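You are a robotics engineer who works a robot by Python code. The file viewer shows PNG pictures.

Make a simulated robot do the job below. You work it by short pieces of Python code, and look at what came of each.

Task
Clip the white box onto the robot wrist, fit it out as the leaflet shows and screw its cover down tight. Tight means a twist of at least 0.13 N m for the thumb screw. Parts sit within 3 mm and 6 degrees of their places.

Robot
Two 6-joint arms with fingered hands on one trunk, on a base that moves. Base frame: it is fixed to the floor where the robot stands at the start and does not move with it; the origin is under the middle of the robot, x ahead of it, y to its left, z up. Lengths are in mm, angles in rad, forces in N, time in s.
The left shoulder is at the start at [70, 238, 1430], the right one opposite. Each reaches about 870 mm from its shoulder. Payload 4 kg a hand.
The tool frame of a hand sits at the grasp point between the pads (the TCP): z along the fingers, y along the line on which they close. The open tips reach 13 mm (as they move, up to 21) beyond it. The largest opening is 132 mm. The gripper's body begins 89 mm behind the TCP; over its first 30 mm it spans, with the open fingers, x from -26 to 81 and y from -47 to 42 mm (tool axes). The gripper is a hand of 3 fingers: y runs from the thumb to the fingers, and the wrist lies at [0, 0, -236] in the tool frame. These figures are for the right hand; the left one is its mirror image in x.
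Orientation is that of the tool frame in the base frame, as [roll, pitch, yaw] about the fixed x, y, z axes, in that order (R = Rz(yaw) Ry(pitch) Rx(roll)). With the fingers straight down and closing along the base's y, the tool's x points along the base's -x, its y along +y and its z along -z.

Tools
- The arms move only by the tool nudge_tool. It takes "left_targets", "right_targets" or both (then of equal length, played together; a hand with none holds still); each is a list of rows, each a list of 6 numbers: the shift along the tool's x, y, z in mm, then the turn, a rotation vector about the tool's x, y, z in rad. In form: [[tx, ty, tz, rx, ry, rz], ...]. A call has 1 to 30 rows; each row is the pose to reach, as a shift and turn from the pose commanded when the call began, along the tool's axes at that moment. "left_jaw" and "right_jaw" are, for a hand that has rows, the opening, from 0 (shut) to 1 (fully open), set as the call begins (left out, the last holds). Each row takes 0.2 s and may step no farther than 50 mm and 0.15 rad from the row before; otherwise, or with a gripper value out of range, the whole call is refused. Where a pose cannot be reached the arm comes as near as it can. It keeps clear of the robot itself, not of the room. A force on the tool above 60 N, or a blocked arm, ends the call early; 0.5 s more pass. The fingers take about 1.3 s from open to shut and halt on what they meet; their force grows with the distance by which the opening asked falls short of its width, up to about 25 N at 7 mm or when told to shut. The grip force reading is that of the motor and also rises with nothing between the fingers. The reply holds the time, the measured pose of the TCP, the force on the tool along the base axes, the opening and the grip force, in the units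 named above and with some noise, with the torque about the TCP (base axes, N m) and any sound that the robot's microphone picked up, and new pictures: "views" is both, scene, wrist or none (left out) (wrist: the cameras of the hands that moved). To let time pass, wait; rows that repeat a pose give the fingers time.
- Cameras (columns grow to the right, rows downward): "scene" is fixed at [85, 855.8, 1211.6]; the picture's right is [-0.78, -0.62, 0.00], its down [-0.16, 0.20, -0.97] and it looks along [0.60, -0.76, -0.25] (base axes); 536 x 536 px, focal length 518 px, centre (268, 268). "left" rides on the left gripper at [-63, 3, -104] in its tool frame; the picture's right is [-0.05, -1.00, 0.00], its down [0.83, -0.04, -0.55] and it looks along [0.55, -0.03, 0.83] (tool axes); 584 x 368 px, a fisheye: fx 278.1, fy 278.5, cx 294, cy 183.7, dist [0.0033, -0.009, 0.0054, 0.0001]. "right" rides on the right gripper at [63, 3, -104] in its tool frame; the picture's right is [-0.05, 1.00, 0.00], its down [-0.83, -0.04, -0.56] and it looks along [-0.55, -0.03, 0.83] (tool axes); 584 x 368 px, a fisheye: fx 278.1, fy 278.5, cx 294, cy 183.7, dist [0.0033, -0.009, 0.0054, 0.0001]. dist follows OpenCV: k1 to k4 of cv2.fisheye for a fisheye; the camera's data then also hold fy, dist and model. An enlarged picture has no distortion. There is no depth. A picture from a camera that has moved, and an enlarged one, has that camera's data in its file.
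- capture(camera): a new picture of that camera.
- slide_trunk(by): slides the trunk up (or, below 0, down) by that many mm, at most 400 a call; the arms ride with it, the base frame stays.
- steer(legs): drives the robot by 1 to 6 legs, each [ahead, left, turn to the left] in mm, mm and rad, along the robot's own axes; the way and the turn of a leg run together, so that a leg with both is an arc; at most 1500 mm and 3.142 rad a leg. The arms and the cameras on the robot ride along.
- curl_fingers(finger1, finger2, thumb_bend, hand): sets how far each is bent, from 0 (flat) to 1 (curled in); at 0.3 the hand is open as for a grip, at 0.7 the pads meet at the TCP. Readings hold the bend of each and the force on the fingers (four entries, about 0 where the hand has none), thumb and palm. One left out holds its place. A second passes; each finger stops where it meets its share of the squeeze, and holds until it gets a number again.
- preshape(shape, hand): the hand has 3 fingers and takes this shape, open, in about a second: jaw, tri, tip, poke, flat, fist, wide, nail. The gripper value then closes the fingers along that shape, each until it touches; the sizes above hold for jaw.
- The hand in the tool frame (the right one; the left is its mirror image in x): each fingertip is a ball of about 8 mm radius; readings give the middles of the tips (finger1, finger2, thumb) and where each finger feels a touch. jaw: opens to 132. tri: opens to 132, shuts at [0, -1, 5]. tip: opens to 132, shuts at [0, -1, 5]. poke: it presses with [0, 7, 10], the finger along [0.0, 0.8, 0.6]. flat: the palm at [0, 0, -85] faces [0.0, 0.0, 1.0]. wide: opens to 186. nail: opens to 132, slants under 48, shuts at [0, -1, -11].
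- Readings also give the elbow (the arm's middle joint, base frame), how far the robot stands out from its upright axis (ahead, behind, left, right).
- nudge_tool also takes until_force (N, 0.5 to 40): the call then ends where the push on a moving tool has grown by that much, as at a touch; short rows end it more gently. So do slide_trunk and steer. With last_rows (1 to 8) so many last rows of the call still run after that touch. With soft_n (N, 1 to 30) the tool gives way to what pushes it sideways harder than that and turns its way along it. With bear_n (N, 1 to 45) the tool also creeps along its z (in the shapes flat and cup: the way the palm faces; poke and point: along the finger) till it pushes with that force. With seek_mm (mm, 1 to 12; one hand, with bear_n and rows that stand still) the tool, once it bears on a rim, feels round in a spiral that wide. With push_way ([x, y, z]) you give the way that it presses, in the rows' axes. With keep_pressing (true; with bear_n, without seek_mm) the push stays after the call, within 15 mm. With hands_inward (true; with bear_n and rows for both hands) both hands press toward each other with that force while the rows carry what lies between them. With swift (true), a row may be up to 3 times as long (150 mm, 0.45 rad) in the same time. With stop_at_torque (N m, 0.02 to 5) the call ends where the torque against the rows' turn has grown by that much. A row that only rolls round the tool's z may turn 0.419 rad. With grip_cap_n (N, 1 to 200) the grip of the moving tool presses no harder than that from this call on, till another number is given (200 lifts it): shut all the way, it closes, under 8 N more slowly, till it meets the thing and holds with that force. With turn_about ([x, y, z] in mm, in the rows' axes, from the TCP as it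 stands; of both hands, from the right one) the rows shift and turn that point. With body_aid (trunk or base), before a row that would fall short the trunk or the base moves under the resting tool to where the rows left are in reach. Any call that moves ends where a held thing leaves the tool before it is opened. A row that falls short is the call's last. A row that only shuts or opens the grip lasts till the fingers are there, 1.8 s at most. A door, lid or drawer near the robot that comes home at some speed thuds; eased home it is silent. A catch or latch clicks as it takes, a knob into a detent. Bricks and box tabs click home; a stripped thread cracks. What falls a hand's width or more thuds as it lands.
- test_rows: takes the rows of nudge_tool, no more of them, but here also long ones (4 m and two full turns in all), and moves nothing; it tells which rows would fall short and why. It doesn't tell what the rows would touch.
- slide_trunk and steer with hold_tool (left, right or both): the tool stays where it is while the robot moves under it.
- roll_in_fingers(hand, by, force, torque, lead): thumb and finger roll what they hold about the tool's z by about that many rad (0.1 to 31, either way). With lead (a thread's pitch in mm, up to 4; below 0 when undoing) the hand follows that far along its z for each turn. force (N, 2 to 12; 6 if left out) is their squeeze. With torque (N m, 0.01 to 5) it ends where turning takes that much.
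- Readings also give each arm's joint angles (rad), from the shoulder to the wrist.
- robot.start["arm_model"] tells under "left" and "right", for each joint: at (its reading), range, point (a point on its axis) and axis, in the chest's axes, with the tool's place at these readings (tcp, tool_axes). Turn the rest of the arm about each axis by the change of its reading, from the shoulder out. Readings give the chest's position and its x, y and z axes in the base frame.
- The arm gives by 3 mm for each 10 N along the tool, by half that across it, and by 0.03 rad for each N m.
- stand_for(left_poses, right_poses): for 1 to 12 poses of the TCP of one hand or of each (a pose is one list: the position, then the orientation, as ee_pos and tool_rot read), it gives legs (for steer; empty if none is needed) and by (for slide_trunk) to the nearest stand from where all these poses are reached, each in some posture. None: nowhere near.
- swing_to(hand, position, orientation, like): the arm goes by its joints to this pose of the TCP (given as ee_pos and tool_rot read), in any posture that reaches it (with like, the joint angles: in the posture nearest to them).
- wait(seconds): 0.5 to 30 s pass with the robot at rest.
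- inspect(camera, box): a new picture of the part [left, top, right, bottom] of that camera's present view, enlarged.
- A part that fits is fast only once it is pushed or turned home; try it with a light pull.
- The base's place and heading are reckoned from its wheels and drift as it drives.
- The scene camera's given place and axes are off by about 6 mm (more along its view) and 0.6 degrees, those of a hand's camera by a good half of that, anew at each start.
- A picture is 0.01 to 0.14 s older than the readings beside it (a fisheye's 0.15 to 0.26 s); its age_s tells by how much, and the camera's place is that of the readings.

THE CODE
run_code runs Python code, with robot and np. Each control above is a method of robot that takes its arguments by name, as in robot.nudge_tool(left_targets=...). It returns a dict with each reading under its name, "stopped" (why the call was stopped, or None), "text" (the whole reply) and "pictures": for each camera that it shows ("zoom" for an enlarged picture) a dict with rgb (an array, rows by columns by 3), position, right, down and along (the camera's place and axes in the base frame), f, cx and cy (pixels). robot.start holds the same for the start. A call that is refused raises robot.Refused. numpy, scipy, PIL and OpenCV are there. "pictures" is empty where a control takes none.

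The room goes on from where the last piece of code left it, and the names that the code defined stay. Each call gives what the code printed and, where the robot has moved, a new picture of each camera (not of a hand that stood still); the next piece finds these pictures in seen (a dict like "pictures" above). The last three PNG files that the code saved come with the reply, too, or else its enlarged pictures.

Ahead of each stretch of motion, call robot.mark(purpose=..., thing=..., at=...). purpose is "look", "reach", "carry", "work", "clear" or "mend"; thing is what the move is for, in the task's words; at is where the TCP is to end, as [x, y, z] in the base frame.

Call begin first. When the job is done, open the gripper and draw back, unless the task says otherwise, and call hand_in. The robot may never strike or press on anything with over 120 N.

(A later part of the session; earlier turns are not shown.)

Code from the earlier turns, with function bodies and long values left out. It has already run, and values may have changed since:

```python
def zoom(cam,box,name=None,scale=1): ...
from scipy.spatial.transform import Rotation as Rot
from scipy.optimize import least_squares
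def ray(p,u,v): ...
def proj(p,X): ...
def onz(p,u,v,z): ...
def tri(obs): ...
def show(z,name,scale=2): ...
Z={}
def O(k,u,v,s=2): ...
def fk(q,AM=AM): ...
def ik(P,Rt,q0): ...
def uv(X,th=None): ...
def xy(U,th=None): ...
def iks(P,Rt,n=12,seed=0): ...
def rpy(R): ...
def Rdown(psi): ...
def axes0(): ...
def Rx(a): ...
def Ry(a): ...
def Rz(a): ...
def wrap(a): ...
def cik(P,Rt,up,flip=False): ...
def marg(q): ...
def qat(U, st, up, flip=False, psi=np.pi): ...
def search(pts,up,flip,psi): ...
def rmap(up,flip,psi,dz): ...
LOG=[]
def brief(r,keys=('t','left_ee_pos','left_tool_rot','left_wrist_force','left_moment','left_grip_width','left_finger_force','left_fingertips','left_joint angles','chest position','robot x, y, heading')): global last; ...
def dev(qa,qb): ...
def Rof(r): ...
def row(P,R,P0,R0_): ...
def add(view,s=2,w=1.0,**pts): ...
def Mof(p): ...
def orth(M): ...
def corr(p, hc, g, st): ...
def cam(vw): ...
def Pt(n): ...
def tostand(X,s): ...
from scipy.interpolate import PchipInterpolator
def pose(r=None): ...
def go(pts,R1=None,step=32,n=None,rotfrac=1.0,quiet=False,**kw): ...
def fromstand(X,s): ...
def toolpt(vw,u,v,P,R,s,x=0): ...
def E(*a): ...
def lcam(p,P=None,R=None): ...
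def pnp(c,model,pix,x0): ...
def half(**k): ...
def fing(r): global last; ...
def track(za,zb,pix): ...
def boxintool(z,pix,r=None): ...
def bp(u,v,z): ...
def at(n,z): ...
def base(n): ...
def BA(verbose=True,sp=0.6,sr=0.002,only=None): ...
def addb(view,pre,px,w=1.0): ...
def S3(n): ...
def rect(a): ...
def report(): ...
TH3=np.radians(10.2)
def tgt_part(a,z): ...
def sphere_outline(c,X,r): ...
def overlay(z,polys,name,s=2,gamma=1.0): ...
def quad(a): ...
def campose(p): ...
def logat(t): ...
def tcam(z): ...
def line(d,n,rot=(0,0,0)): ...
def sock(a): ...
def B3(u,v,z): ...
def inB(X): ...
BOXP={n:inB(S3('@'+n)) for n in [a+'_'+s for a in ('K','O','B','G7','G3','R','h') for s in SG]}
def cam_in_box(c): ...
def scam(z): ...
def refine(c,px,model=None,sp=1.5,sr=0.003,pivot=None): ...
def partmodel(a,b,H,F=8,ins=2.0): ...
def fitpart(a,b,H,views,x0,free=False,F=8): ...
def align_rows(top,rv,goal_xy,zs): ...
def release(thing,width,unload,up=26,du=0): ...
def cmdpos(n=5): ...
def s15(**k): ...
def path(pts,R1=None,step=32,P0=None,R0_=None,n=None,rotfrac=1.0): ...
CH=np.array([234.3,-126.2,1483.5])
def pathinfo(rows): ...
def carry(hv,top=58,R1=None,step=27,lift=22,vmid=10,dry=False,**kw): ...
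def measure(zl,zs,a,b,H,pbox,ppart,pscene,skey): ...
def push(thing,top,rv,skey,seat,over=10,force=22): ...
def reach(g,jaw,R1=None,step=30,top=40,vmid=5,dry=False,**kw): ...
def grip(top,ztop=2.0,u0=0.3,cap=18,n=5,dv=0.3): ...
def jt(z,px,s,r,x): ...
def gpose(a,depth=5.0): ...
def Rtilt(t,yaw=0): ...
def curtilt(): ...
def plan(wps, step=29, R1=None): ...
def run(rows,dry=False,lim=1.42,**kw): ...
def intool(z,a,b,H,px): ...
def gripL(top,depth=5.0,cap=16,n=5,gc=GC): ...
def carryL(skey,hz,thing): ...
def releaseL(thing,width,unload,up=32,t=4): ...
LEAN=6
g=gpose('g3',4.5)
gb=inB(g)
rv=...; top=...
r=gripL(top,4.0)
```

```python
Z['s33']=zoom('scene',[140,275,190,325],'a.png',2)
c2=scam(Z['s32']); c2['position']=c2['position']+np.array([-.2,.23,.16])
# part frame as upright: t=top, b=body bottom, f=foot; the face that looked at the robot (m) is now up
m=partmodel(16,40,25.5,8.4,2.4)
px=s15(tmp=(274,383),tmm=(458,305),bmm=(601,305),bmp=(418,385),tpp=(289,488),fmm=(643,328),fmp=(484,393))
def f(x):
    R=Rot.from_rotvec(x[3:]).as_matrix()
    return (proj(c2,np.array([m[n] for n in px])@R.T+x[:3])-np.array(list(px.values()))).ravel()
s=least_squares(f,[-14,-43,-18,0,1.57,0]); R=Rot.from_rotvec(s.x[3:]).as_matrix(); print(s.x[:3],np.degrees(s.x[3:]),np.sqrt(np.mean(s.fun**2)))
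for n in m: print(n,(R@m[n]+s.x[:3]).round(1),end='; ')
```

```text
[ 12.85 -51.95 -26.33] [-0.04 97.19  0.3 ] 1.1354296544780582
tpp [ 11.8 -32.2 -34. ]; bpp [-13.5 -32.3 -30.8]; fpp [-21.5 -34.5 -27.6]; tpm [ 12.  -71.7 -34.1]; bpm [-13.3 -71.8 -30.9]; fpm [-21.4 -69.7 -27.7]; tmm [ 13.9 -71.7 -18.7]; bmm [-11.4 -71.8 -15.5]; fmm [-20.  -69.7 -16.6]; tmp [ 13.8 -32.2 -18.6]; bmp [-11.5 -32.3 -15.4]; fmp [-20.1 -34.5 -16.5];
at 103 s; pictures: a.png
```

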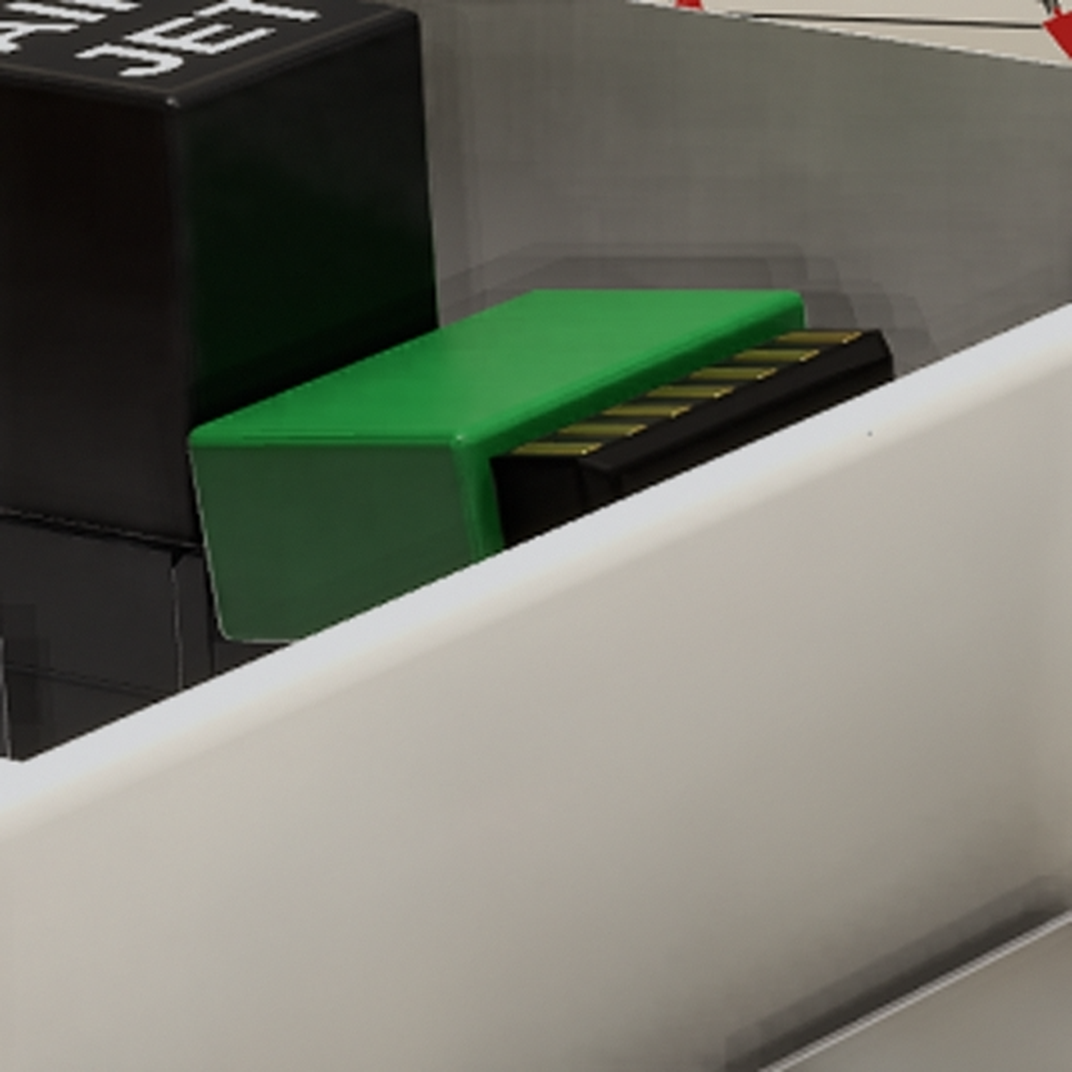

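```python
def qpath(poses,q0):
    out=[];q=np.array(q0)
    for P,R in poses:
        c=[cik(Rz(0.011)@(P-CH),Rz(0.011)@R,False,f) for f in (True,False)]
        if c[0] is None: out.append(None); continue
        best=None
        for a in c:
            a=a.copy(); a[[4,6]]=q[[4,6]]+wrap(a[[4,6]]-q[[4,6]])
            if best is None or np.abs(a-q).sum()<np.abs(best-q).sum(): best=a
        q=best; out.append(q)
    return out
def RE(lean,yaw=0): return Rz(TH3+np.radians(yaw))@Ry(np.radians(-lean))@Rdown(np.pi/2)
hb=inB(rect('g7')[0]); print(hb)
W_=[(-11,-30,-14,0),(-11,-30,45,0),(-60,-20,50,0),(-110,0,30,0),(-150,30,-20,5),(-175,55,-45,20),(-190,70,-55,35),(-200,80,-62,50),(-205,83,-68,65),(-209,83,-78,80),(-209,83,-90,90),(-209,83,-108,95)]
for w,q in zip(W_,qpath([(B3(*w[:3]),RE(w[3])) for w in W_],[0,.6,0,1.5,.7,-1.5,1.7])): print(w,q)
```

```text
[-208.15   83.38 -100.71]
(-11, -30, -14, 0) [ 0.17  0.65  0.    1.34  0.64 -1.55  1.62]
(-11, -30, 45, 0) [ 0.16  0.75  0.    1.49  0.74 -1.67  1.71]
(-60, -20, 50, 0) [-0.08  0.94  0.    1.68  0.94 -1.56  1.85]
(-110, 0, 30, 0) [-0.38  1.18  0.    1.77  1.11 -1.27  1.95]
(-150, 30, -20, 5) [-0.71  1.31  0.    1.75  1.13 -0.84  2.01]
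(-175, 55, -45, 20) None
(-190, 70, -55, 35) [-1.12  1.22  0.    1.69  2.31  0.25  0.63]
(-200, 80, -62, 50) [-1.01  0.93  0.    1.52  1.24  0.35  1.41]
(-205, 83, -68, 65) [-0.84  0.7   0.    1.26  0.69  0.63  1.76]
(-209, 83, -78, 80) [-0.57  0.53  0.    0.8   0.41  1.06  1.91]
(-209, 83, -90, 90) None
(-209, 83, -108, 95) None
at 103 s; pictures: none, as the robot has not moved
```

```python
robot.mark(purpose='mend',thing='long green terminal block',at=[float(x) for x in B3(-11,-30,-14)])
r=robot.nudge_tool(left_targets=[[0,0,0,0,0,0]]*2,left_jaw=27/132); fing(r)
def planR(wps,R1,step=29,n=None,r0=0.0,r1=1.0):
    P0=cmdpos(); R0_=pose()[1]; Q=np.array([inB(P0)]+[list(w) for w in wps],float)
    d=np.r_[0,np.cumsum(np.maximum(np.linalg.norm(np.diff(Q,axis=0),axis=1),1e-3))]; f=PchipInterpolator(d,Q,axis=0)
    rv=Rot.from_matrix(R0_.T@R1).as_rotvec()
    if n is None: n=int(max(2,np.ceil(d[-1]/step*1.25),np.ceil(np.linalg.norm(rv)/0.112/(r1-r0))))
    t=np.arange(1,n+1)/n; s=0.5*t+0.5*(0.5-0.5*np.cos(np.pi*t))
    return [row(B3(*f(si*d[-1])),R0_@Rot.from_rotvec(rv*np.clip((ti-r0)/(r1-r0),0,1)).as_matrix(),P0,R0_) for si,ti in zip(s,t)]
if max(r['left_finger forces'])<0.5 and r['left_grip_width']>23:
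    a=inB(cmdpos())
    r=run(planR([(a[0],a[1],a[2]+26),(-165,-25,-30),(-112,-30,25),(-60,-32,40),(-11,-32,38)],RE(0),r0=0.18),left_jaw=50/132)
    if r:
        Z['l34']=zoom('left',[200,10,400,210],'a.png',2)
        Z['s34']=zoom('scene',[120,225,220,325],'b.png',1.5)
```

```text
t 103.9 pos [491.5, 335.1, 887.2] F [-0.42, -0.02, -0.24] M [0.0, 0.01, 0.01] w 25.5 ff [0.1, 0.1, 0.0, 0.1, 0.0, 0.0] 
   tips [[-12.5, 21.0, 5.4], [11.8, 21.2, 5.7], [-0.5, -23.0, 4.4]] touch None 
[[-208. -208. -208. -201. -188. -173. -159. -147. -135. -121. -106.  -89.  -72.  -56.  -42.  -30.  -20.  -11.]
 [ -20.  -20.  -20.  -21.  -22.  -24.  -26.  -27.  -28.  -29.  -30.  -31.  -32.  -32.  -32.  -32.  -32.  -32.]
 [ -91.  -81.  -70.  -59.  -48.  -37.  -24.   -9.    7.   19.   28.   34.   39.   40.   40.   40.   39.   38.]] 
q2 [0.89 0.94 1.   1.04 1.06 1.07 1.08 1.11 1.13 1.12 1.07 1.   0.94 0.88 0.83 0.79 0.75 0.73]
t 107.9 pos [688.1, 357.8, 1025.1] F [-0.1, 0.0, 0.2] M [0.02, 0.04, 0.01] w 48.7 ff [0.0, 0.1, 0.0, 0.1, 0.0, 0.0] 
   tips [[-12.6, 32.6, 5.8], [11.8, 33.5, 6.1], [-0.2, -34.4, 3.7]] touch None 
[-3.133, 0.001, -2.96]
at 108 s; pictures: scene, left, a.png, b.png
```

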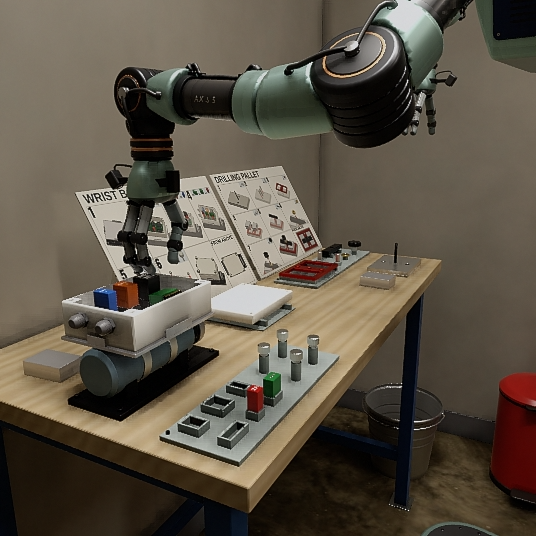

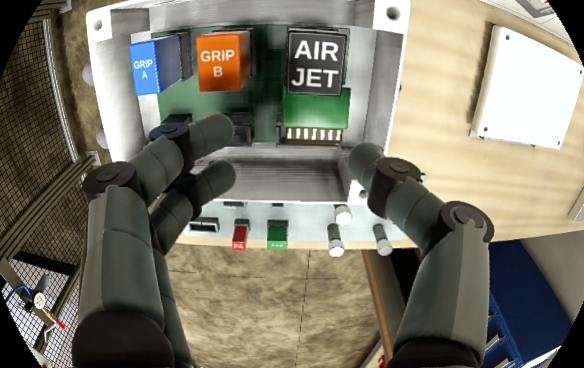

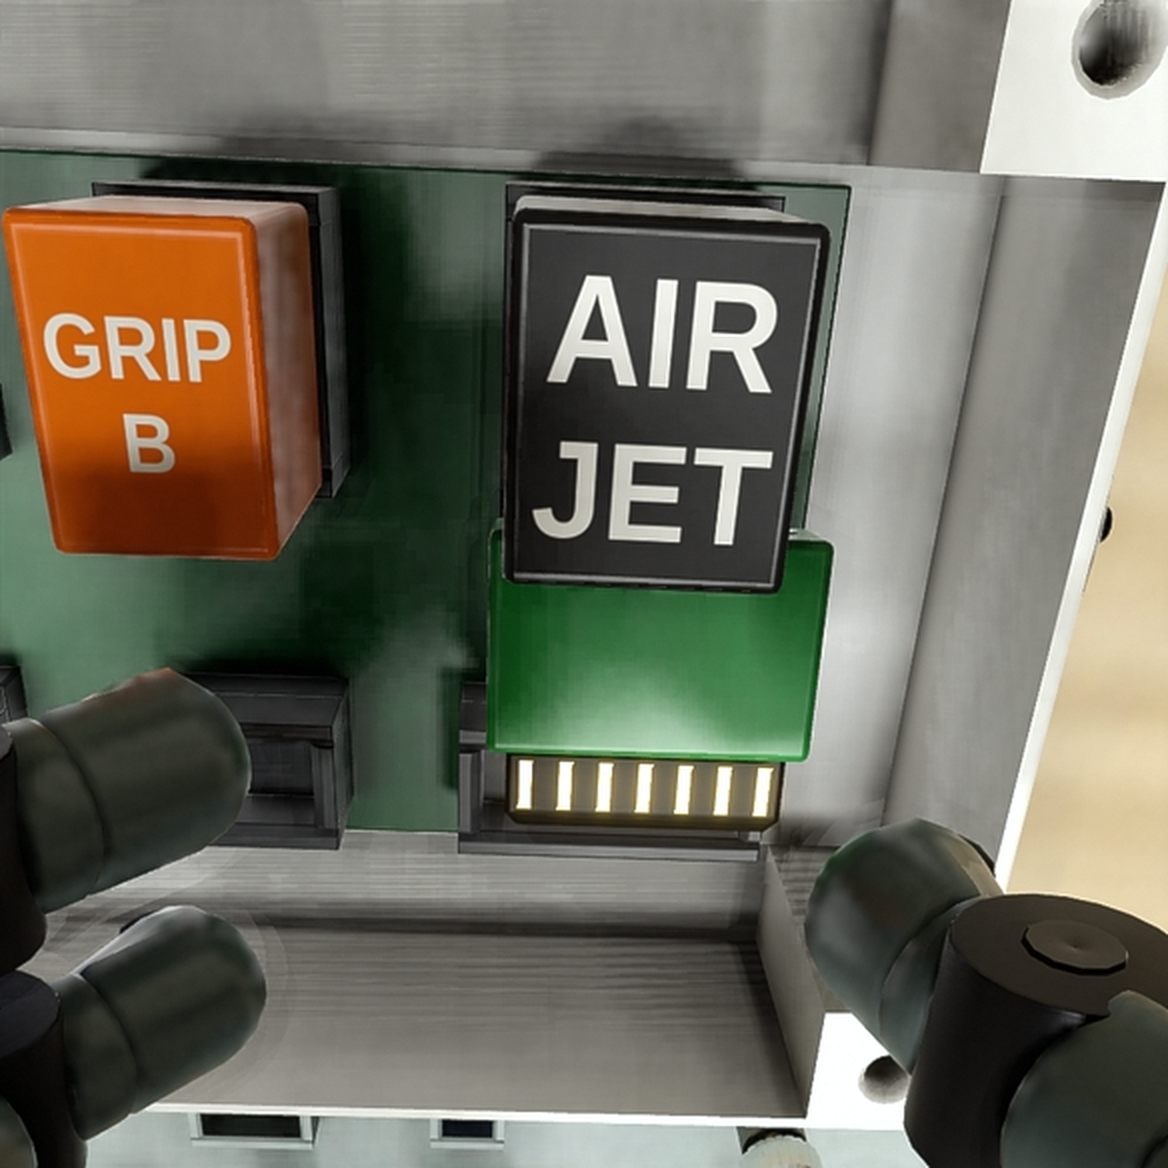

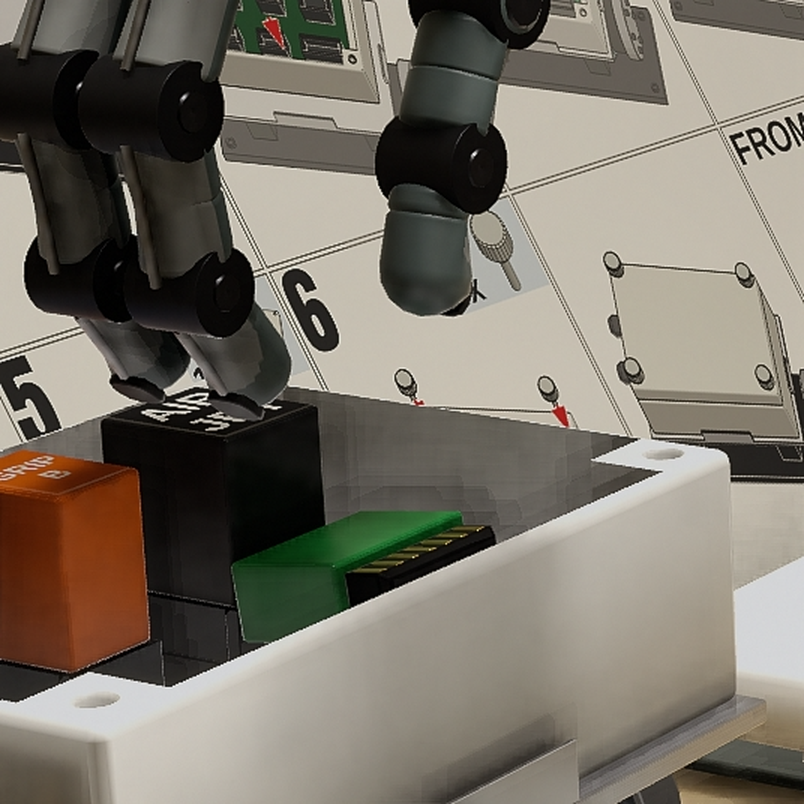

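```python
c1=refine(cam_in_box(lcam(Z['l34'])),half(K_pp=(505,184),K_pm=(784,197),O_pp=(92,183),G7_pp=(459,729),G7_mp=(459,850),G7_mm=(758,857),G3_pm=(332,741),G3_mm=(336,849),h_pm=(1117,43),h_mm=(884,1078)))
pl_=half(tmp=(489,541),tmm=(833,543),bmm=(808,762),bmp=(489,751),fmp=(508,813),fmm=(779,822))
def f(x):
    R=Rot.from_rotvec(x[3:]).as_matrix()
    return np.concatenate([(proj(c,np.array([m[n] for n in p])@R.T+x[:3])-np.array(list(p.values()))).ravel()*w for c,p,w in ((c2,px,.5),(c1,pl_,1))])
s=least_squares(f,[7,-47,-24,0,1.7,0],loss='soft_l1'); R=Rot.from_rotvec(s.x[3:]).as_matrix(); print(s.x[:3],np.degrees(s.x[3:]),np.sqrt(np.mean(s.fun**2)))
for n in m: print(n,(R@m[n]+s.x[:3]).round(1),end='; ')
G7L=(s.x[:3].copy(),R.copy())
print('\nwall',[onz(c1,u/2,v/2,0) for u,v in [(1164,184),(1030,750),(981,173)]], 'tcp',inB(pose()[0]),inB(cmdpos()),last['left_bend'])
print([(l['left_bend'],l['left_fingertips'][0][1],l['left_fingertips'][2][1]) for l in LOG[::5] if 'left_bend' in l])
```

```text
cam shift [-0.34 -2.09  1.21] [ -1.04  -0.3  -13.82] rms 2.6
[  7.67 -45.79 -23.81] [-0.34 97.07  0.42] 0.9902935393517004
tpp [  6.6 -26.  -31.5]; bpp [-18.7 -26.2 -28.3]; fpp [-26.8 -28.5 -25.2]; tpm [  6.9 -65.5 -31.5]; bpm [-18.4 -65.7 -28.4]; fpm [-26.5 -63.7 -25.2]; tmm [  8.8 -65.5 -16.1]; bmm [-16.5 -65.7 -13. ]; fmm [-25.1 -63.7 -14.1]; tmp [  8.5 -26.  -16.1]; bmp [-16.8 -26.3 -13. ]; fmp [-25.4 -28.5 -14.1]; 
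wall [array([ 45.07, -86.88,   0.  ]), array([ -9.11, -87.75,   0.  ]), array([ 45.27, -70.07,   0.  ])] tcp [-11.95 -31.73  38.9 ] [-12.02 -31.54  39.16] [0.55, 0.55, 0.55]
[([0.3, 0.3, 0.3], 73.7, -75.0), ([0.32, 0.32, 0.31], 71.1, -77.2), ([0.3, 0.31, 0.3], 72.7, -76.6), ([0.32, 0.32, 0.31], 71.2, -74.4), ([0.57, 0.57, 0.57], 30.8, -31.8), ([0.62, 0.62, 0.62], 22.2, -20.6), ([0.63, 0.63, 0.62], 20.6, -20.0), ([0.63, 0.63, 0.63], 20.1, -19.5), ([0.62, 0.62, 0.61], 21.5, -22.2), ([0.65, 0.65, 0.65], 15.6, -16.7)]
at 108 s; pictures: scene
```

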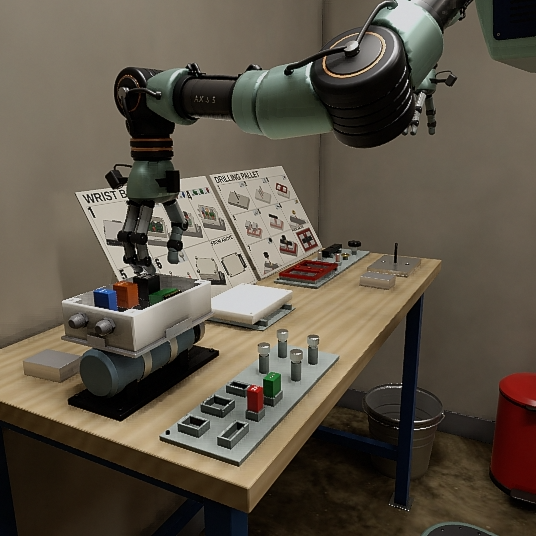

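```python
r=robot.curl_fingers(finger1=0.715,finger2=0.715,thumb_bend=0.405,hand='left'); fing(r); print(r['left_bend'])
Z['l35']=zoom('left',[200,10,460,230],'a.png',1.5)
Z['s35']=zoom('scene',[110,190,220,300],'b.png',1.5)
```

```text
t 109.2 pos [687.8, 357.9, 1025.2] F [-0.08, -0.15, -0.02] M [0.04, 0.01, 0.0] w 56.1 ff [0.0, 0.0, 0.1, 0.0, 0.1, 0.0] 
   tips [[-12.5, 11.1, 5.0], [12.1, 9.8, 4.8], [0.0, -59.8, 4.5]] touch None 
[0.68, 0.69, 0.42]
at 109 s; pictures: scene, left, a.png, b.png
```

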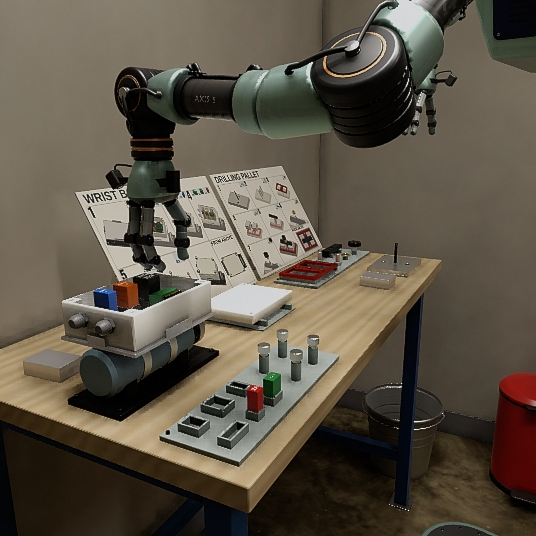

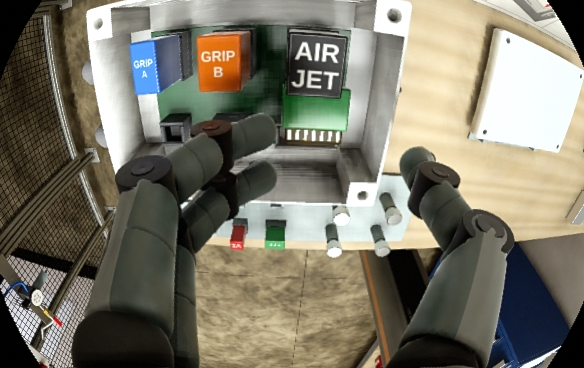

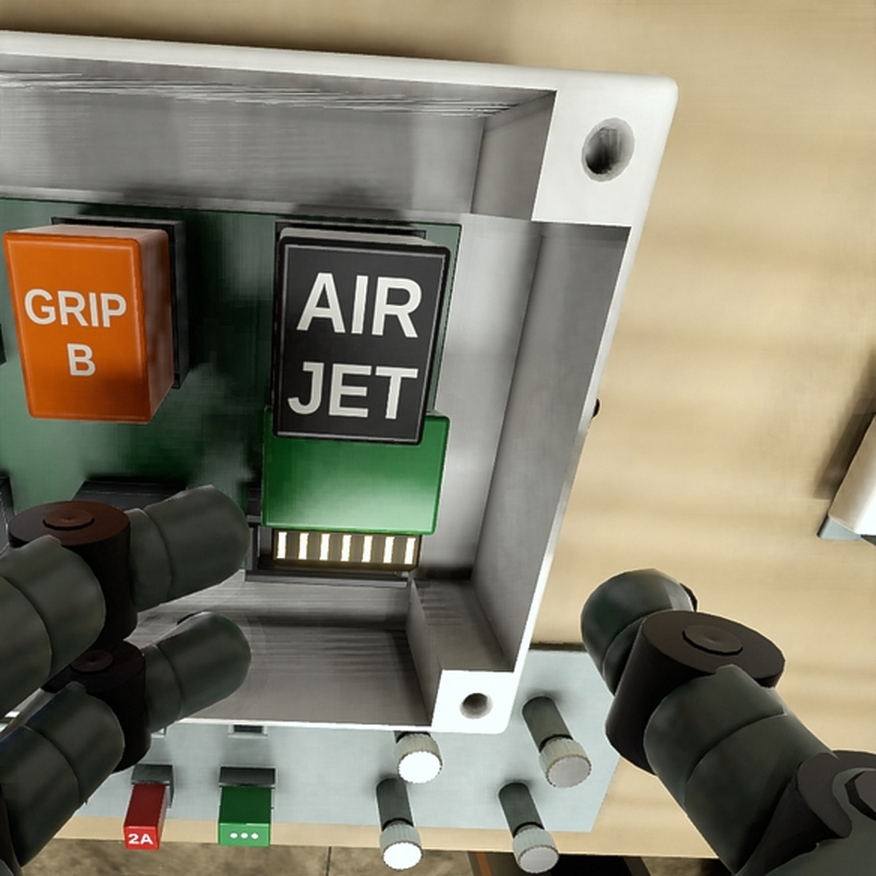

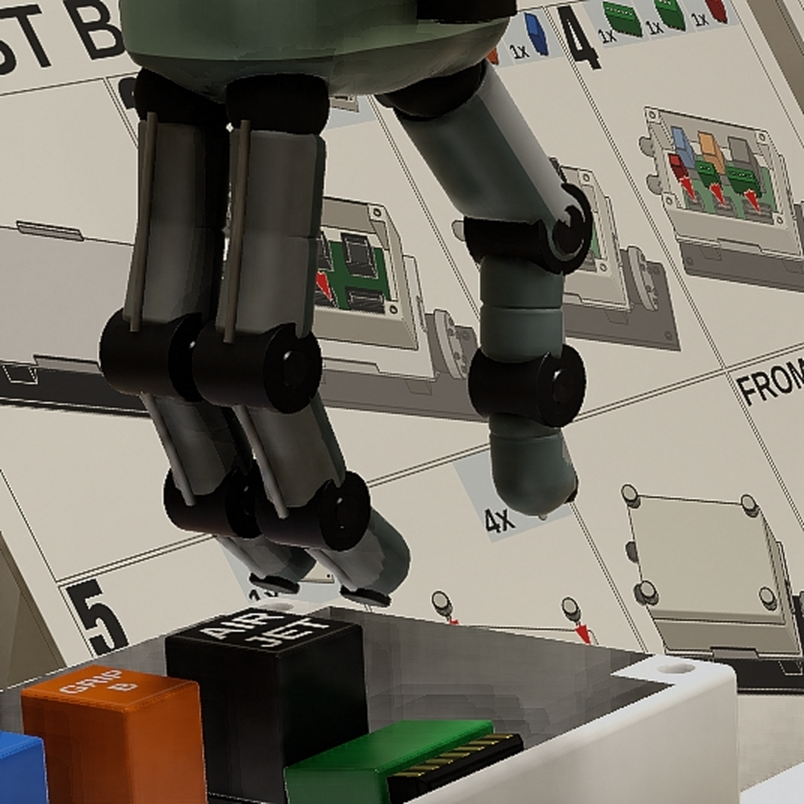

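```python
RP=RE(0,7); Rb=Rz(-TH3)@RP
tp=np.array([-4.5,-76.2,0])-Rb@np.array([0,-58.5,0]); print(tp)
r=run(planR([(tp[0],tp[1],26),(tp[0],tp[1],17)],RP,n=4))
print(last['left_bend'])
Z['l36']=zoom('left',[220,40,470,240])
c1=cam_in_box(lcam(Z['l36'])); P,R=pose(); Pc,_=campose(Z['l36'])
ct=tcam(Z['l36'])
polys=[(sphere_outline(ct,np.array(t),rr),'yellow') for t,rr in zip(last['left_fingertips'],(8,8,9.2))]
polys+=[(proj(c1,np.array([G7L[1]@m[n]+G7L[0] for n in ('tmp','tmm','bmm','bmp','tmp')])),'cyan'),(proj(c1,np.array([[45,-87,0],[-45,-87,0],[-45,-70,0]])),'red')]
overlay(Z['l36'],polys,'a.png')
```

```text
[-11.63 -18.14   0.  ]
[[-12. -12. -12. -12.]
 [-26. -19. -18. -18.]
 [ 36.  30.  23.  17.]] 
q2 [0.75 0.75 0.74 0.72]
t 110.6 pos [686.4, 372.4, 1002.9] F [-0.3, 1.2, 0.3] M [-0.03, -0.01, 0.01] w 52.1 ff [0.0, 0.0, 0.0, 0.1, 0.1, 0.1] 
   tips [[-10.9, 6.0, 3.8], [11.9, 5.6, 4.0], [0.0, -59.8, 4.5]] touch None 
[-3.14, 0.008, -2.844]
[0.71, 0.71, 0.42]
at 111 s; pictures: scene, left, a.png
```

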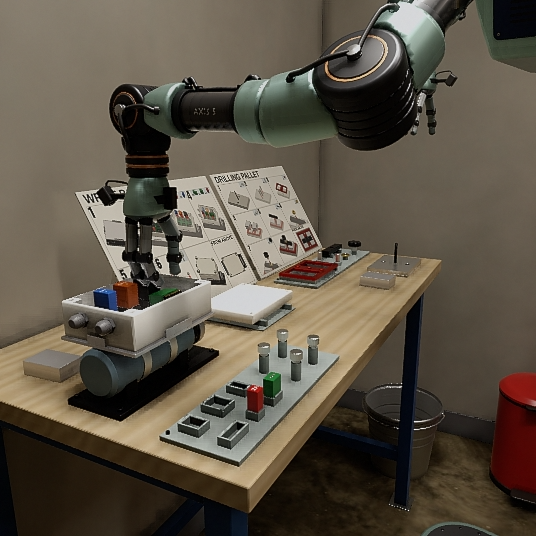

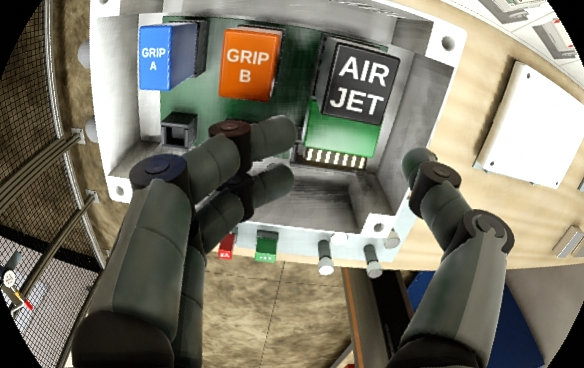

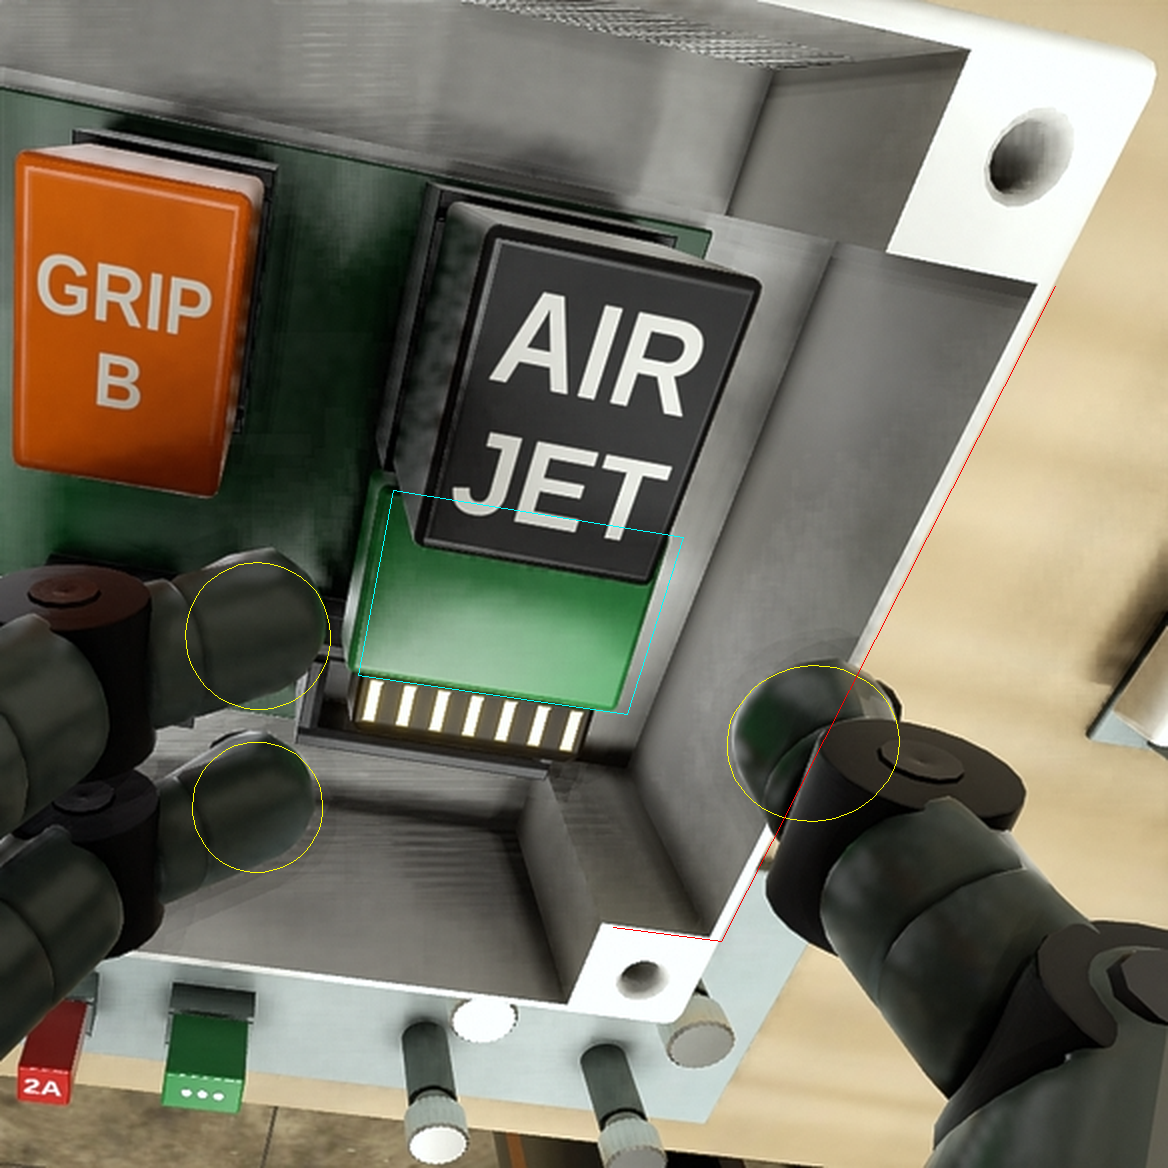

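```python
BOXP.update(w_pm=np.array([45,-87,0.]),w_mm=np.array([-45,-87,0.]),c_pm=np.array([45,-70,0.]),c_mm=np.array([-45,-70,0.]),e_pm=np.array([62,-70,0.]))
def toolpose(c,z):  # tool pose in box coordinates from a refined camera
    ct=tcam(z); R=Mof(c)@Mof(ct).T; return c['position']-R@ct['position'],R
c1=refine(cam_in_box(lcam(Z['l36'])),half(h_pm=(1031,157),h_mm=(645,979),w_pm=(1036,285),w_mm=(710,936),e_pm=(970,50),c_pm=(886,252),c_mm=(604,923),K_pp=(427,183),O_pp=(73,131),O_pm=(277,166),G7_mp=(297,742),G7_mm=(551,775)),sp=3,sr=.006)
Pt_,Rt_=toolpose(c1,Z['l36']); print(Pt_,inB(cmdpos()),inB(pose()[0]))
for t in ([-12,6.3,4.2],[12,6.3,4.2],[0,-60,4.3]): print(Pt_+Rt_@t)
print([onz(c1,u/2,v/2,-13) for u,v in [(617,711),(349,670)]])
```

```text
cam shift [ 0.41 -1.39  0.75] [-0.37  2.86 -1.25] rms 2.26
[-11.83 -19.48  17.3 ] [-11.05 -17.85  17.01] [-11.04 -17.06  16.7 ]
[ -0.65 -11.82  13.11]
[-24.48 -14.67  13.03]
[ -4.7  -79.07  13.28]
[array([-16.67, -65.83, -13.  ]), array([-16.61, -26.29, -13.  ])]
at 111 s; pictures: scene
```

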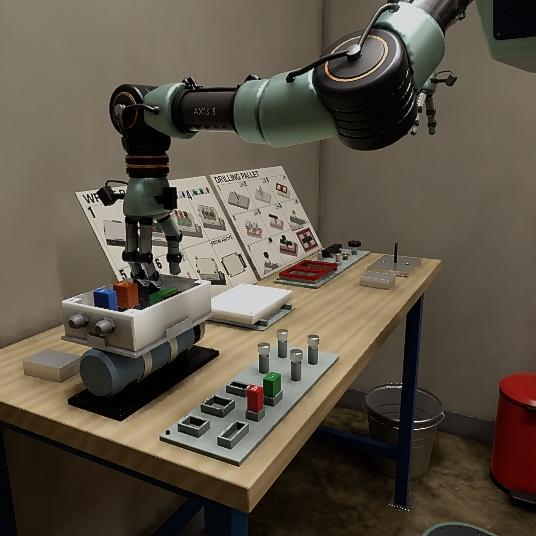

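```python
def rel(d,R=None):  # box-axes shift -> tool row
    R=Rz(-TH3)@pose()[1] if R is None else R; return list(R.T@np.array(d,float))+[0,0,0]
rows=[rel([0,3.0,-1]),rel([0,3.1,-6]),rel([0,3.1,-12]),rel([0,3.1,-18]),rel([0,3.1,-24]),rel([0,3.1,-28.5]),rel([0,3.1,-31.5])]
r=robot.nudge_tool(left_targets=rows,until_force=5); fing(r); print(inB(pose()[0]),inB(cmdpos()))
Z['l37']=zoom('left',[220,60,470,260],'a.png',2)
Z['s37']=zoom('scene',[125,245,215,335],'b.png',1.5)
```

```text
t 112.6 pos [685.5, 374.8, 971.1] F [-0.4, 0.6, 0.6] M [0.02, 0.02, 0.0] w 53.4 ff [0.0, 0.0, 0.0, 0.0, 0.0, 0.1] 
   tips [[-10.9, 6.0, 3.8], [11.9, 5.6, 4.0], [-0.2, -61.5, 4.3]] touch None 
[-11.5  -14.54 -15.1 ] [-11.42 -14.53 -14.62]
at 113 s; pictures: scene, left, a.png, b.png
```

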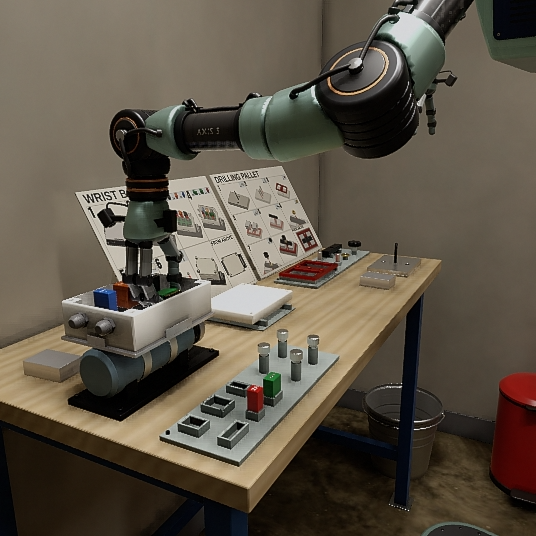

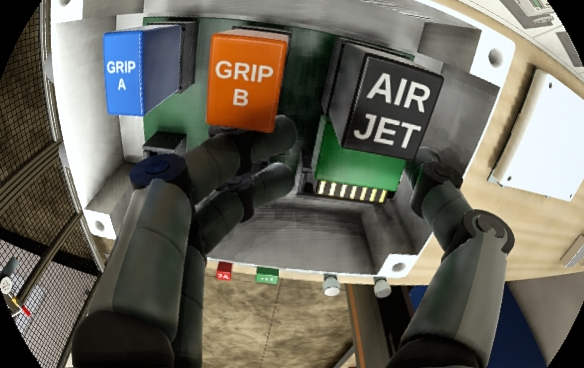

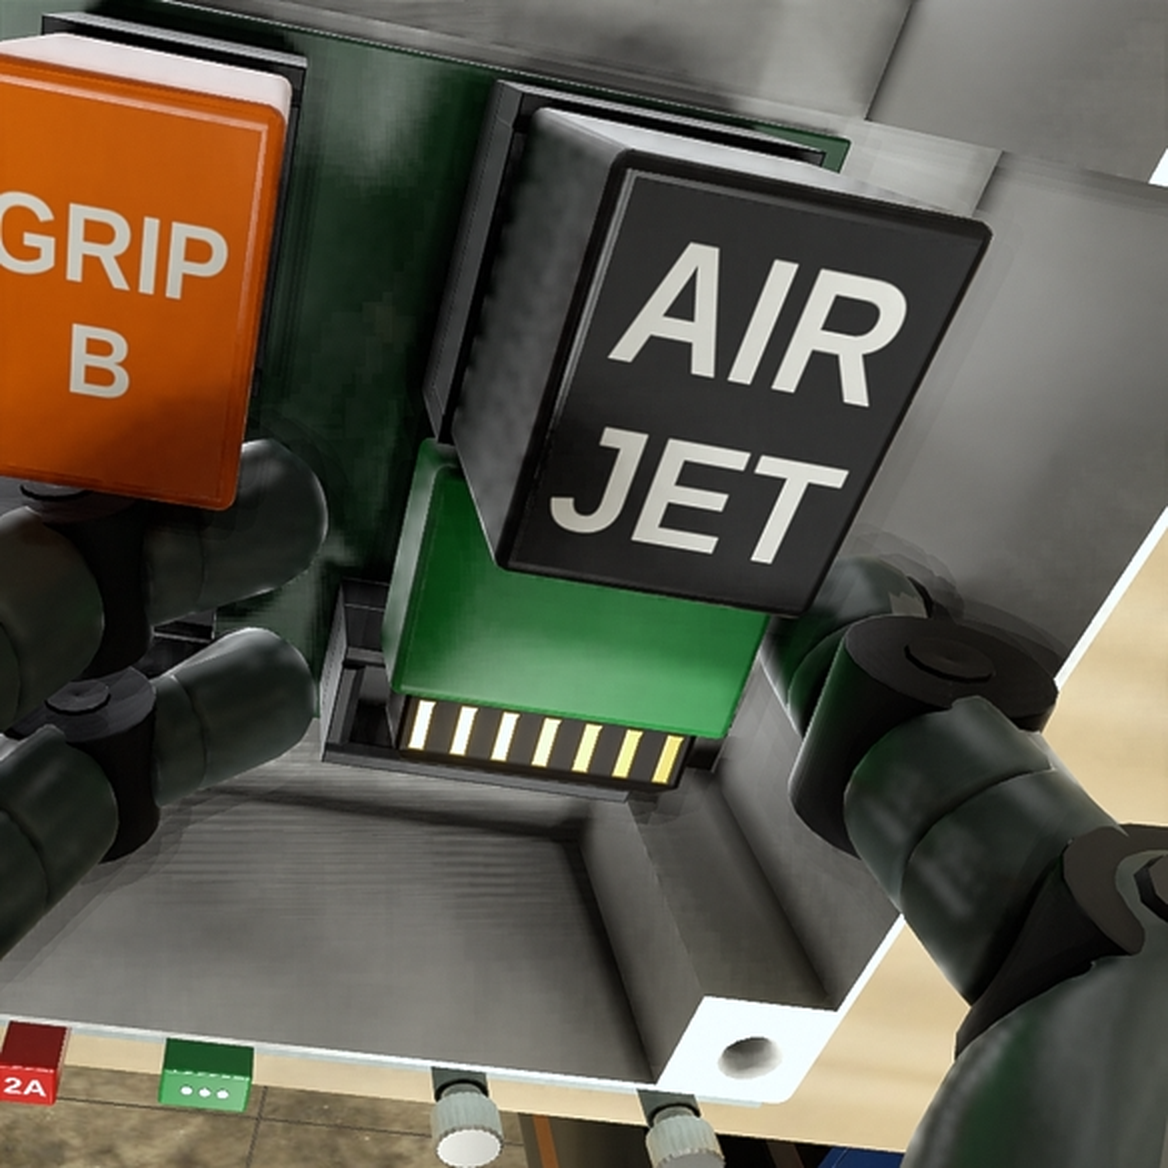

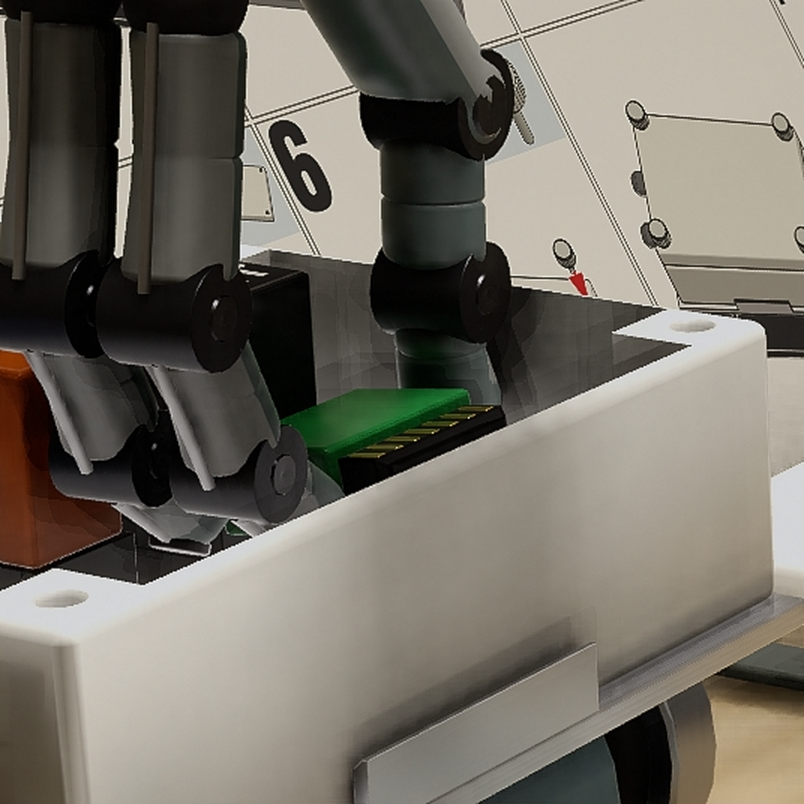

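```python
import inspect as _i
print(last['text'] if isinstance(last,dict) and 'text' in last else last)
zl=zoom('left',[150,20,450,320],'a.png',2)
```

```text
t: 112.6
left_ee_pos: [685.5, 374.8, 971.1]
left_tool_rot: [-3.138, 0.006, -2.844]
left_wrist_force: [-0.4, 0.6, 0.6]
left_moment: [0.02, 0.02, 0.0]
left_grip_width: 53.4
left_finger_force: 0.0
left_shape: fingers
left_bend: [0.71, 0.71, 0.41]
left_finger forces: [0.0, 0.0, 0.0, 0.0, 0.0, 0.1]
left_fingertips: [[-10.9, 6.0, 3.8], [11.9, 5.6, 4.0], [-0.2, -61.5, 4.3]]
left_joint angles: [0.147, 0.691, 0.0, 1.335, 0.686, -1.525, 1.731]
left_elbow: [370.6, 314.0, 1243.5]
right_ee_pos: [638.3, -492.8, 1215.1]
right_tool_rot: [-3.14, -0.002, 3.128]
right_wrist_force: [0.3, -0.3, 0.0]
right_moment: [-0.01, 0.01, 0.0]
right_grip_width: 131.8
right_finger_force: 0.0
right_shape: jaw
right_bend: [0.3, 0.3, 0.3]
right_finger forces: [0.1, 0.0, 0.1, 0.0, 0.1, 0.1]
right_fingertips: [[11.7, 74.2, 5.3], [-13.4, 74.3, 5.0], [0.5, -75.6, 3.4]]
right_joint angles: [-0.485, 2.382, 0.0, 2.126, -1.112, 0.745, 2.133]
right_elbow: [431.9, -589.9, 1677.3]
left joints allow a turn about the tool's z of: [4.712, -1.222]
trunk travel left (down, up): [-929.0, 11.0]
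robot x, y, heading: [231.6, -126.7, -0.011]
stands out: [532.0, 253.0, 562.0, 536.0]
chest position: [234.8, -126.6, 1482.9]
chest axes: [[0.9999, -0.0123, -0.0021], [0.0123, 0.9999, -0.0002], [0.0021, 0.0002, 1.0]]
at 113 s; pictures: a.png
```

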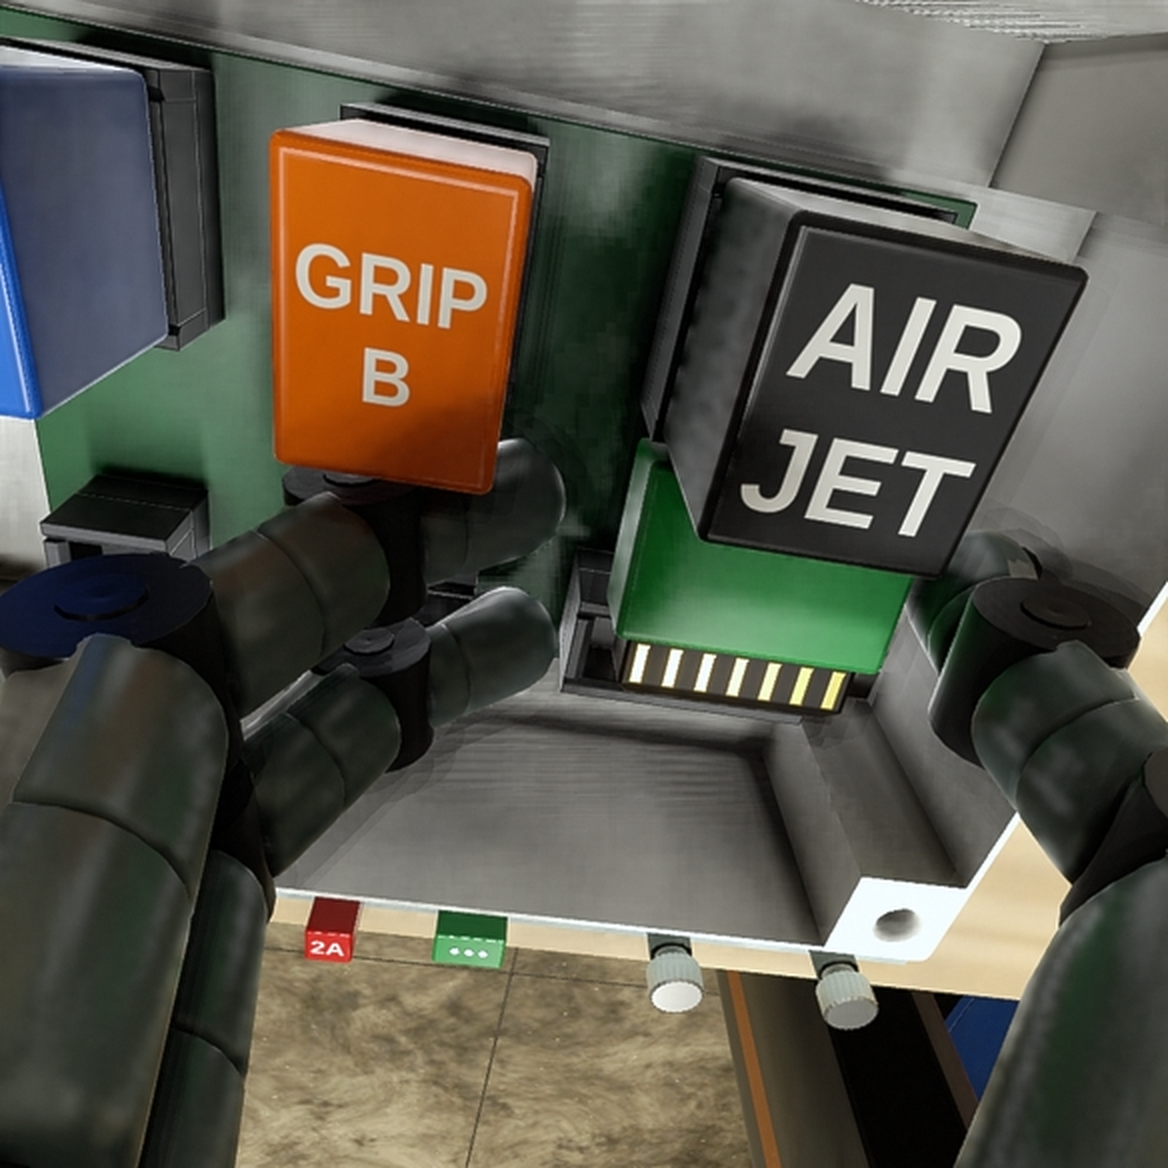

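```python
robot.mark(purpose='mend',thing='long green block',at=[float(a) for a in pose()[0]])
r=robot.curl_fingers(finger1=0.81,finger2=0.81,thumb_bend=0.45,hand='left'); fing(r); print(r['left_bend'])
zl=zoom('left',[230,90,430,240],'a.png',1.6)
```

```text
t 113.8 pos [685.2, 375.0, 971.2] F [-0.21, 0.08, -0.08] M [0.05, 0.0, 0.01] w 37.1 ff [6.2, 7.3, 0.0, 0.0, 13.4, 0.0] 
   tips [[-11.6, -4.2, -3.0], [11.7, -1.5, -1.7], [0.5, -54.2, 3.5]] touch [[-11.4, -8.8, -2.3], [9.2, -7.3, 2.8], [-0.1, -48.1, 0.6]] 
[0.76, 0.76, 0.45]
at 114 s; pictures: scene, left, a.png
```

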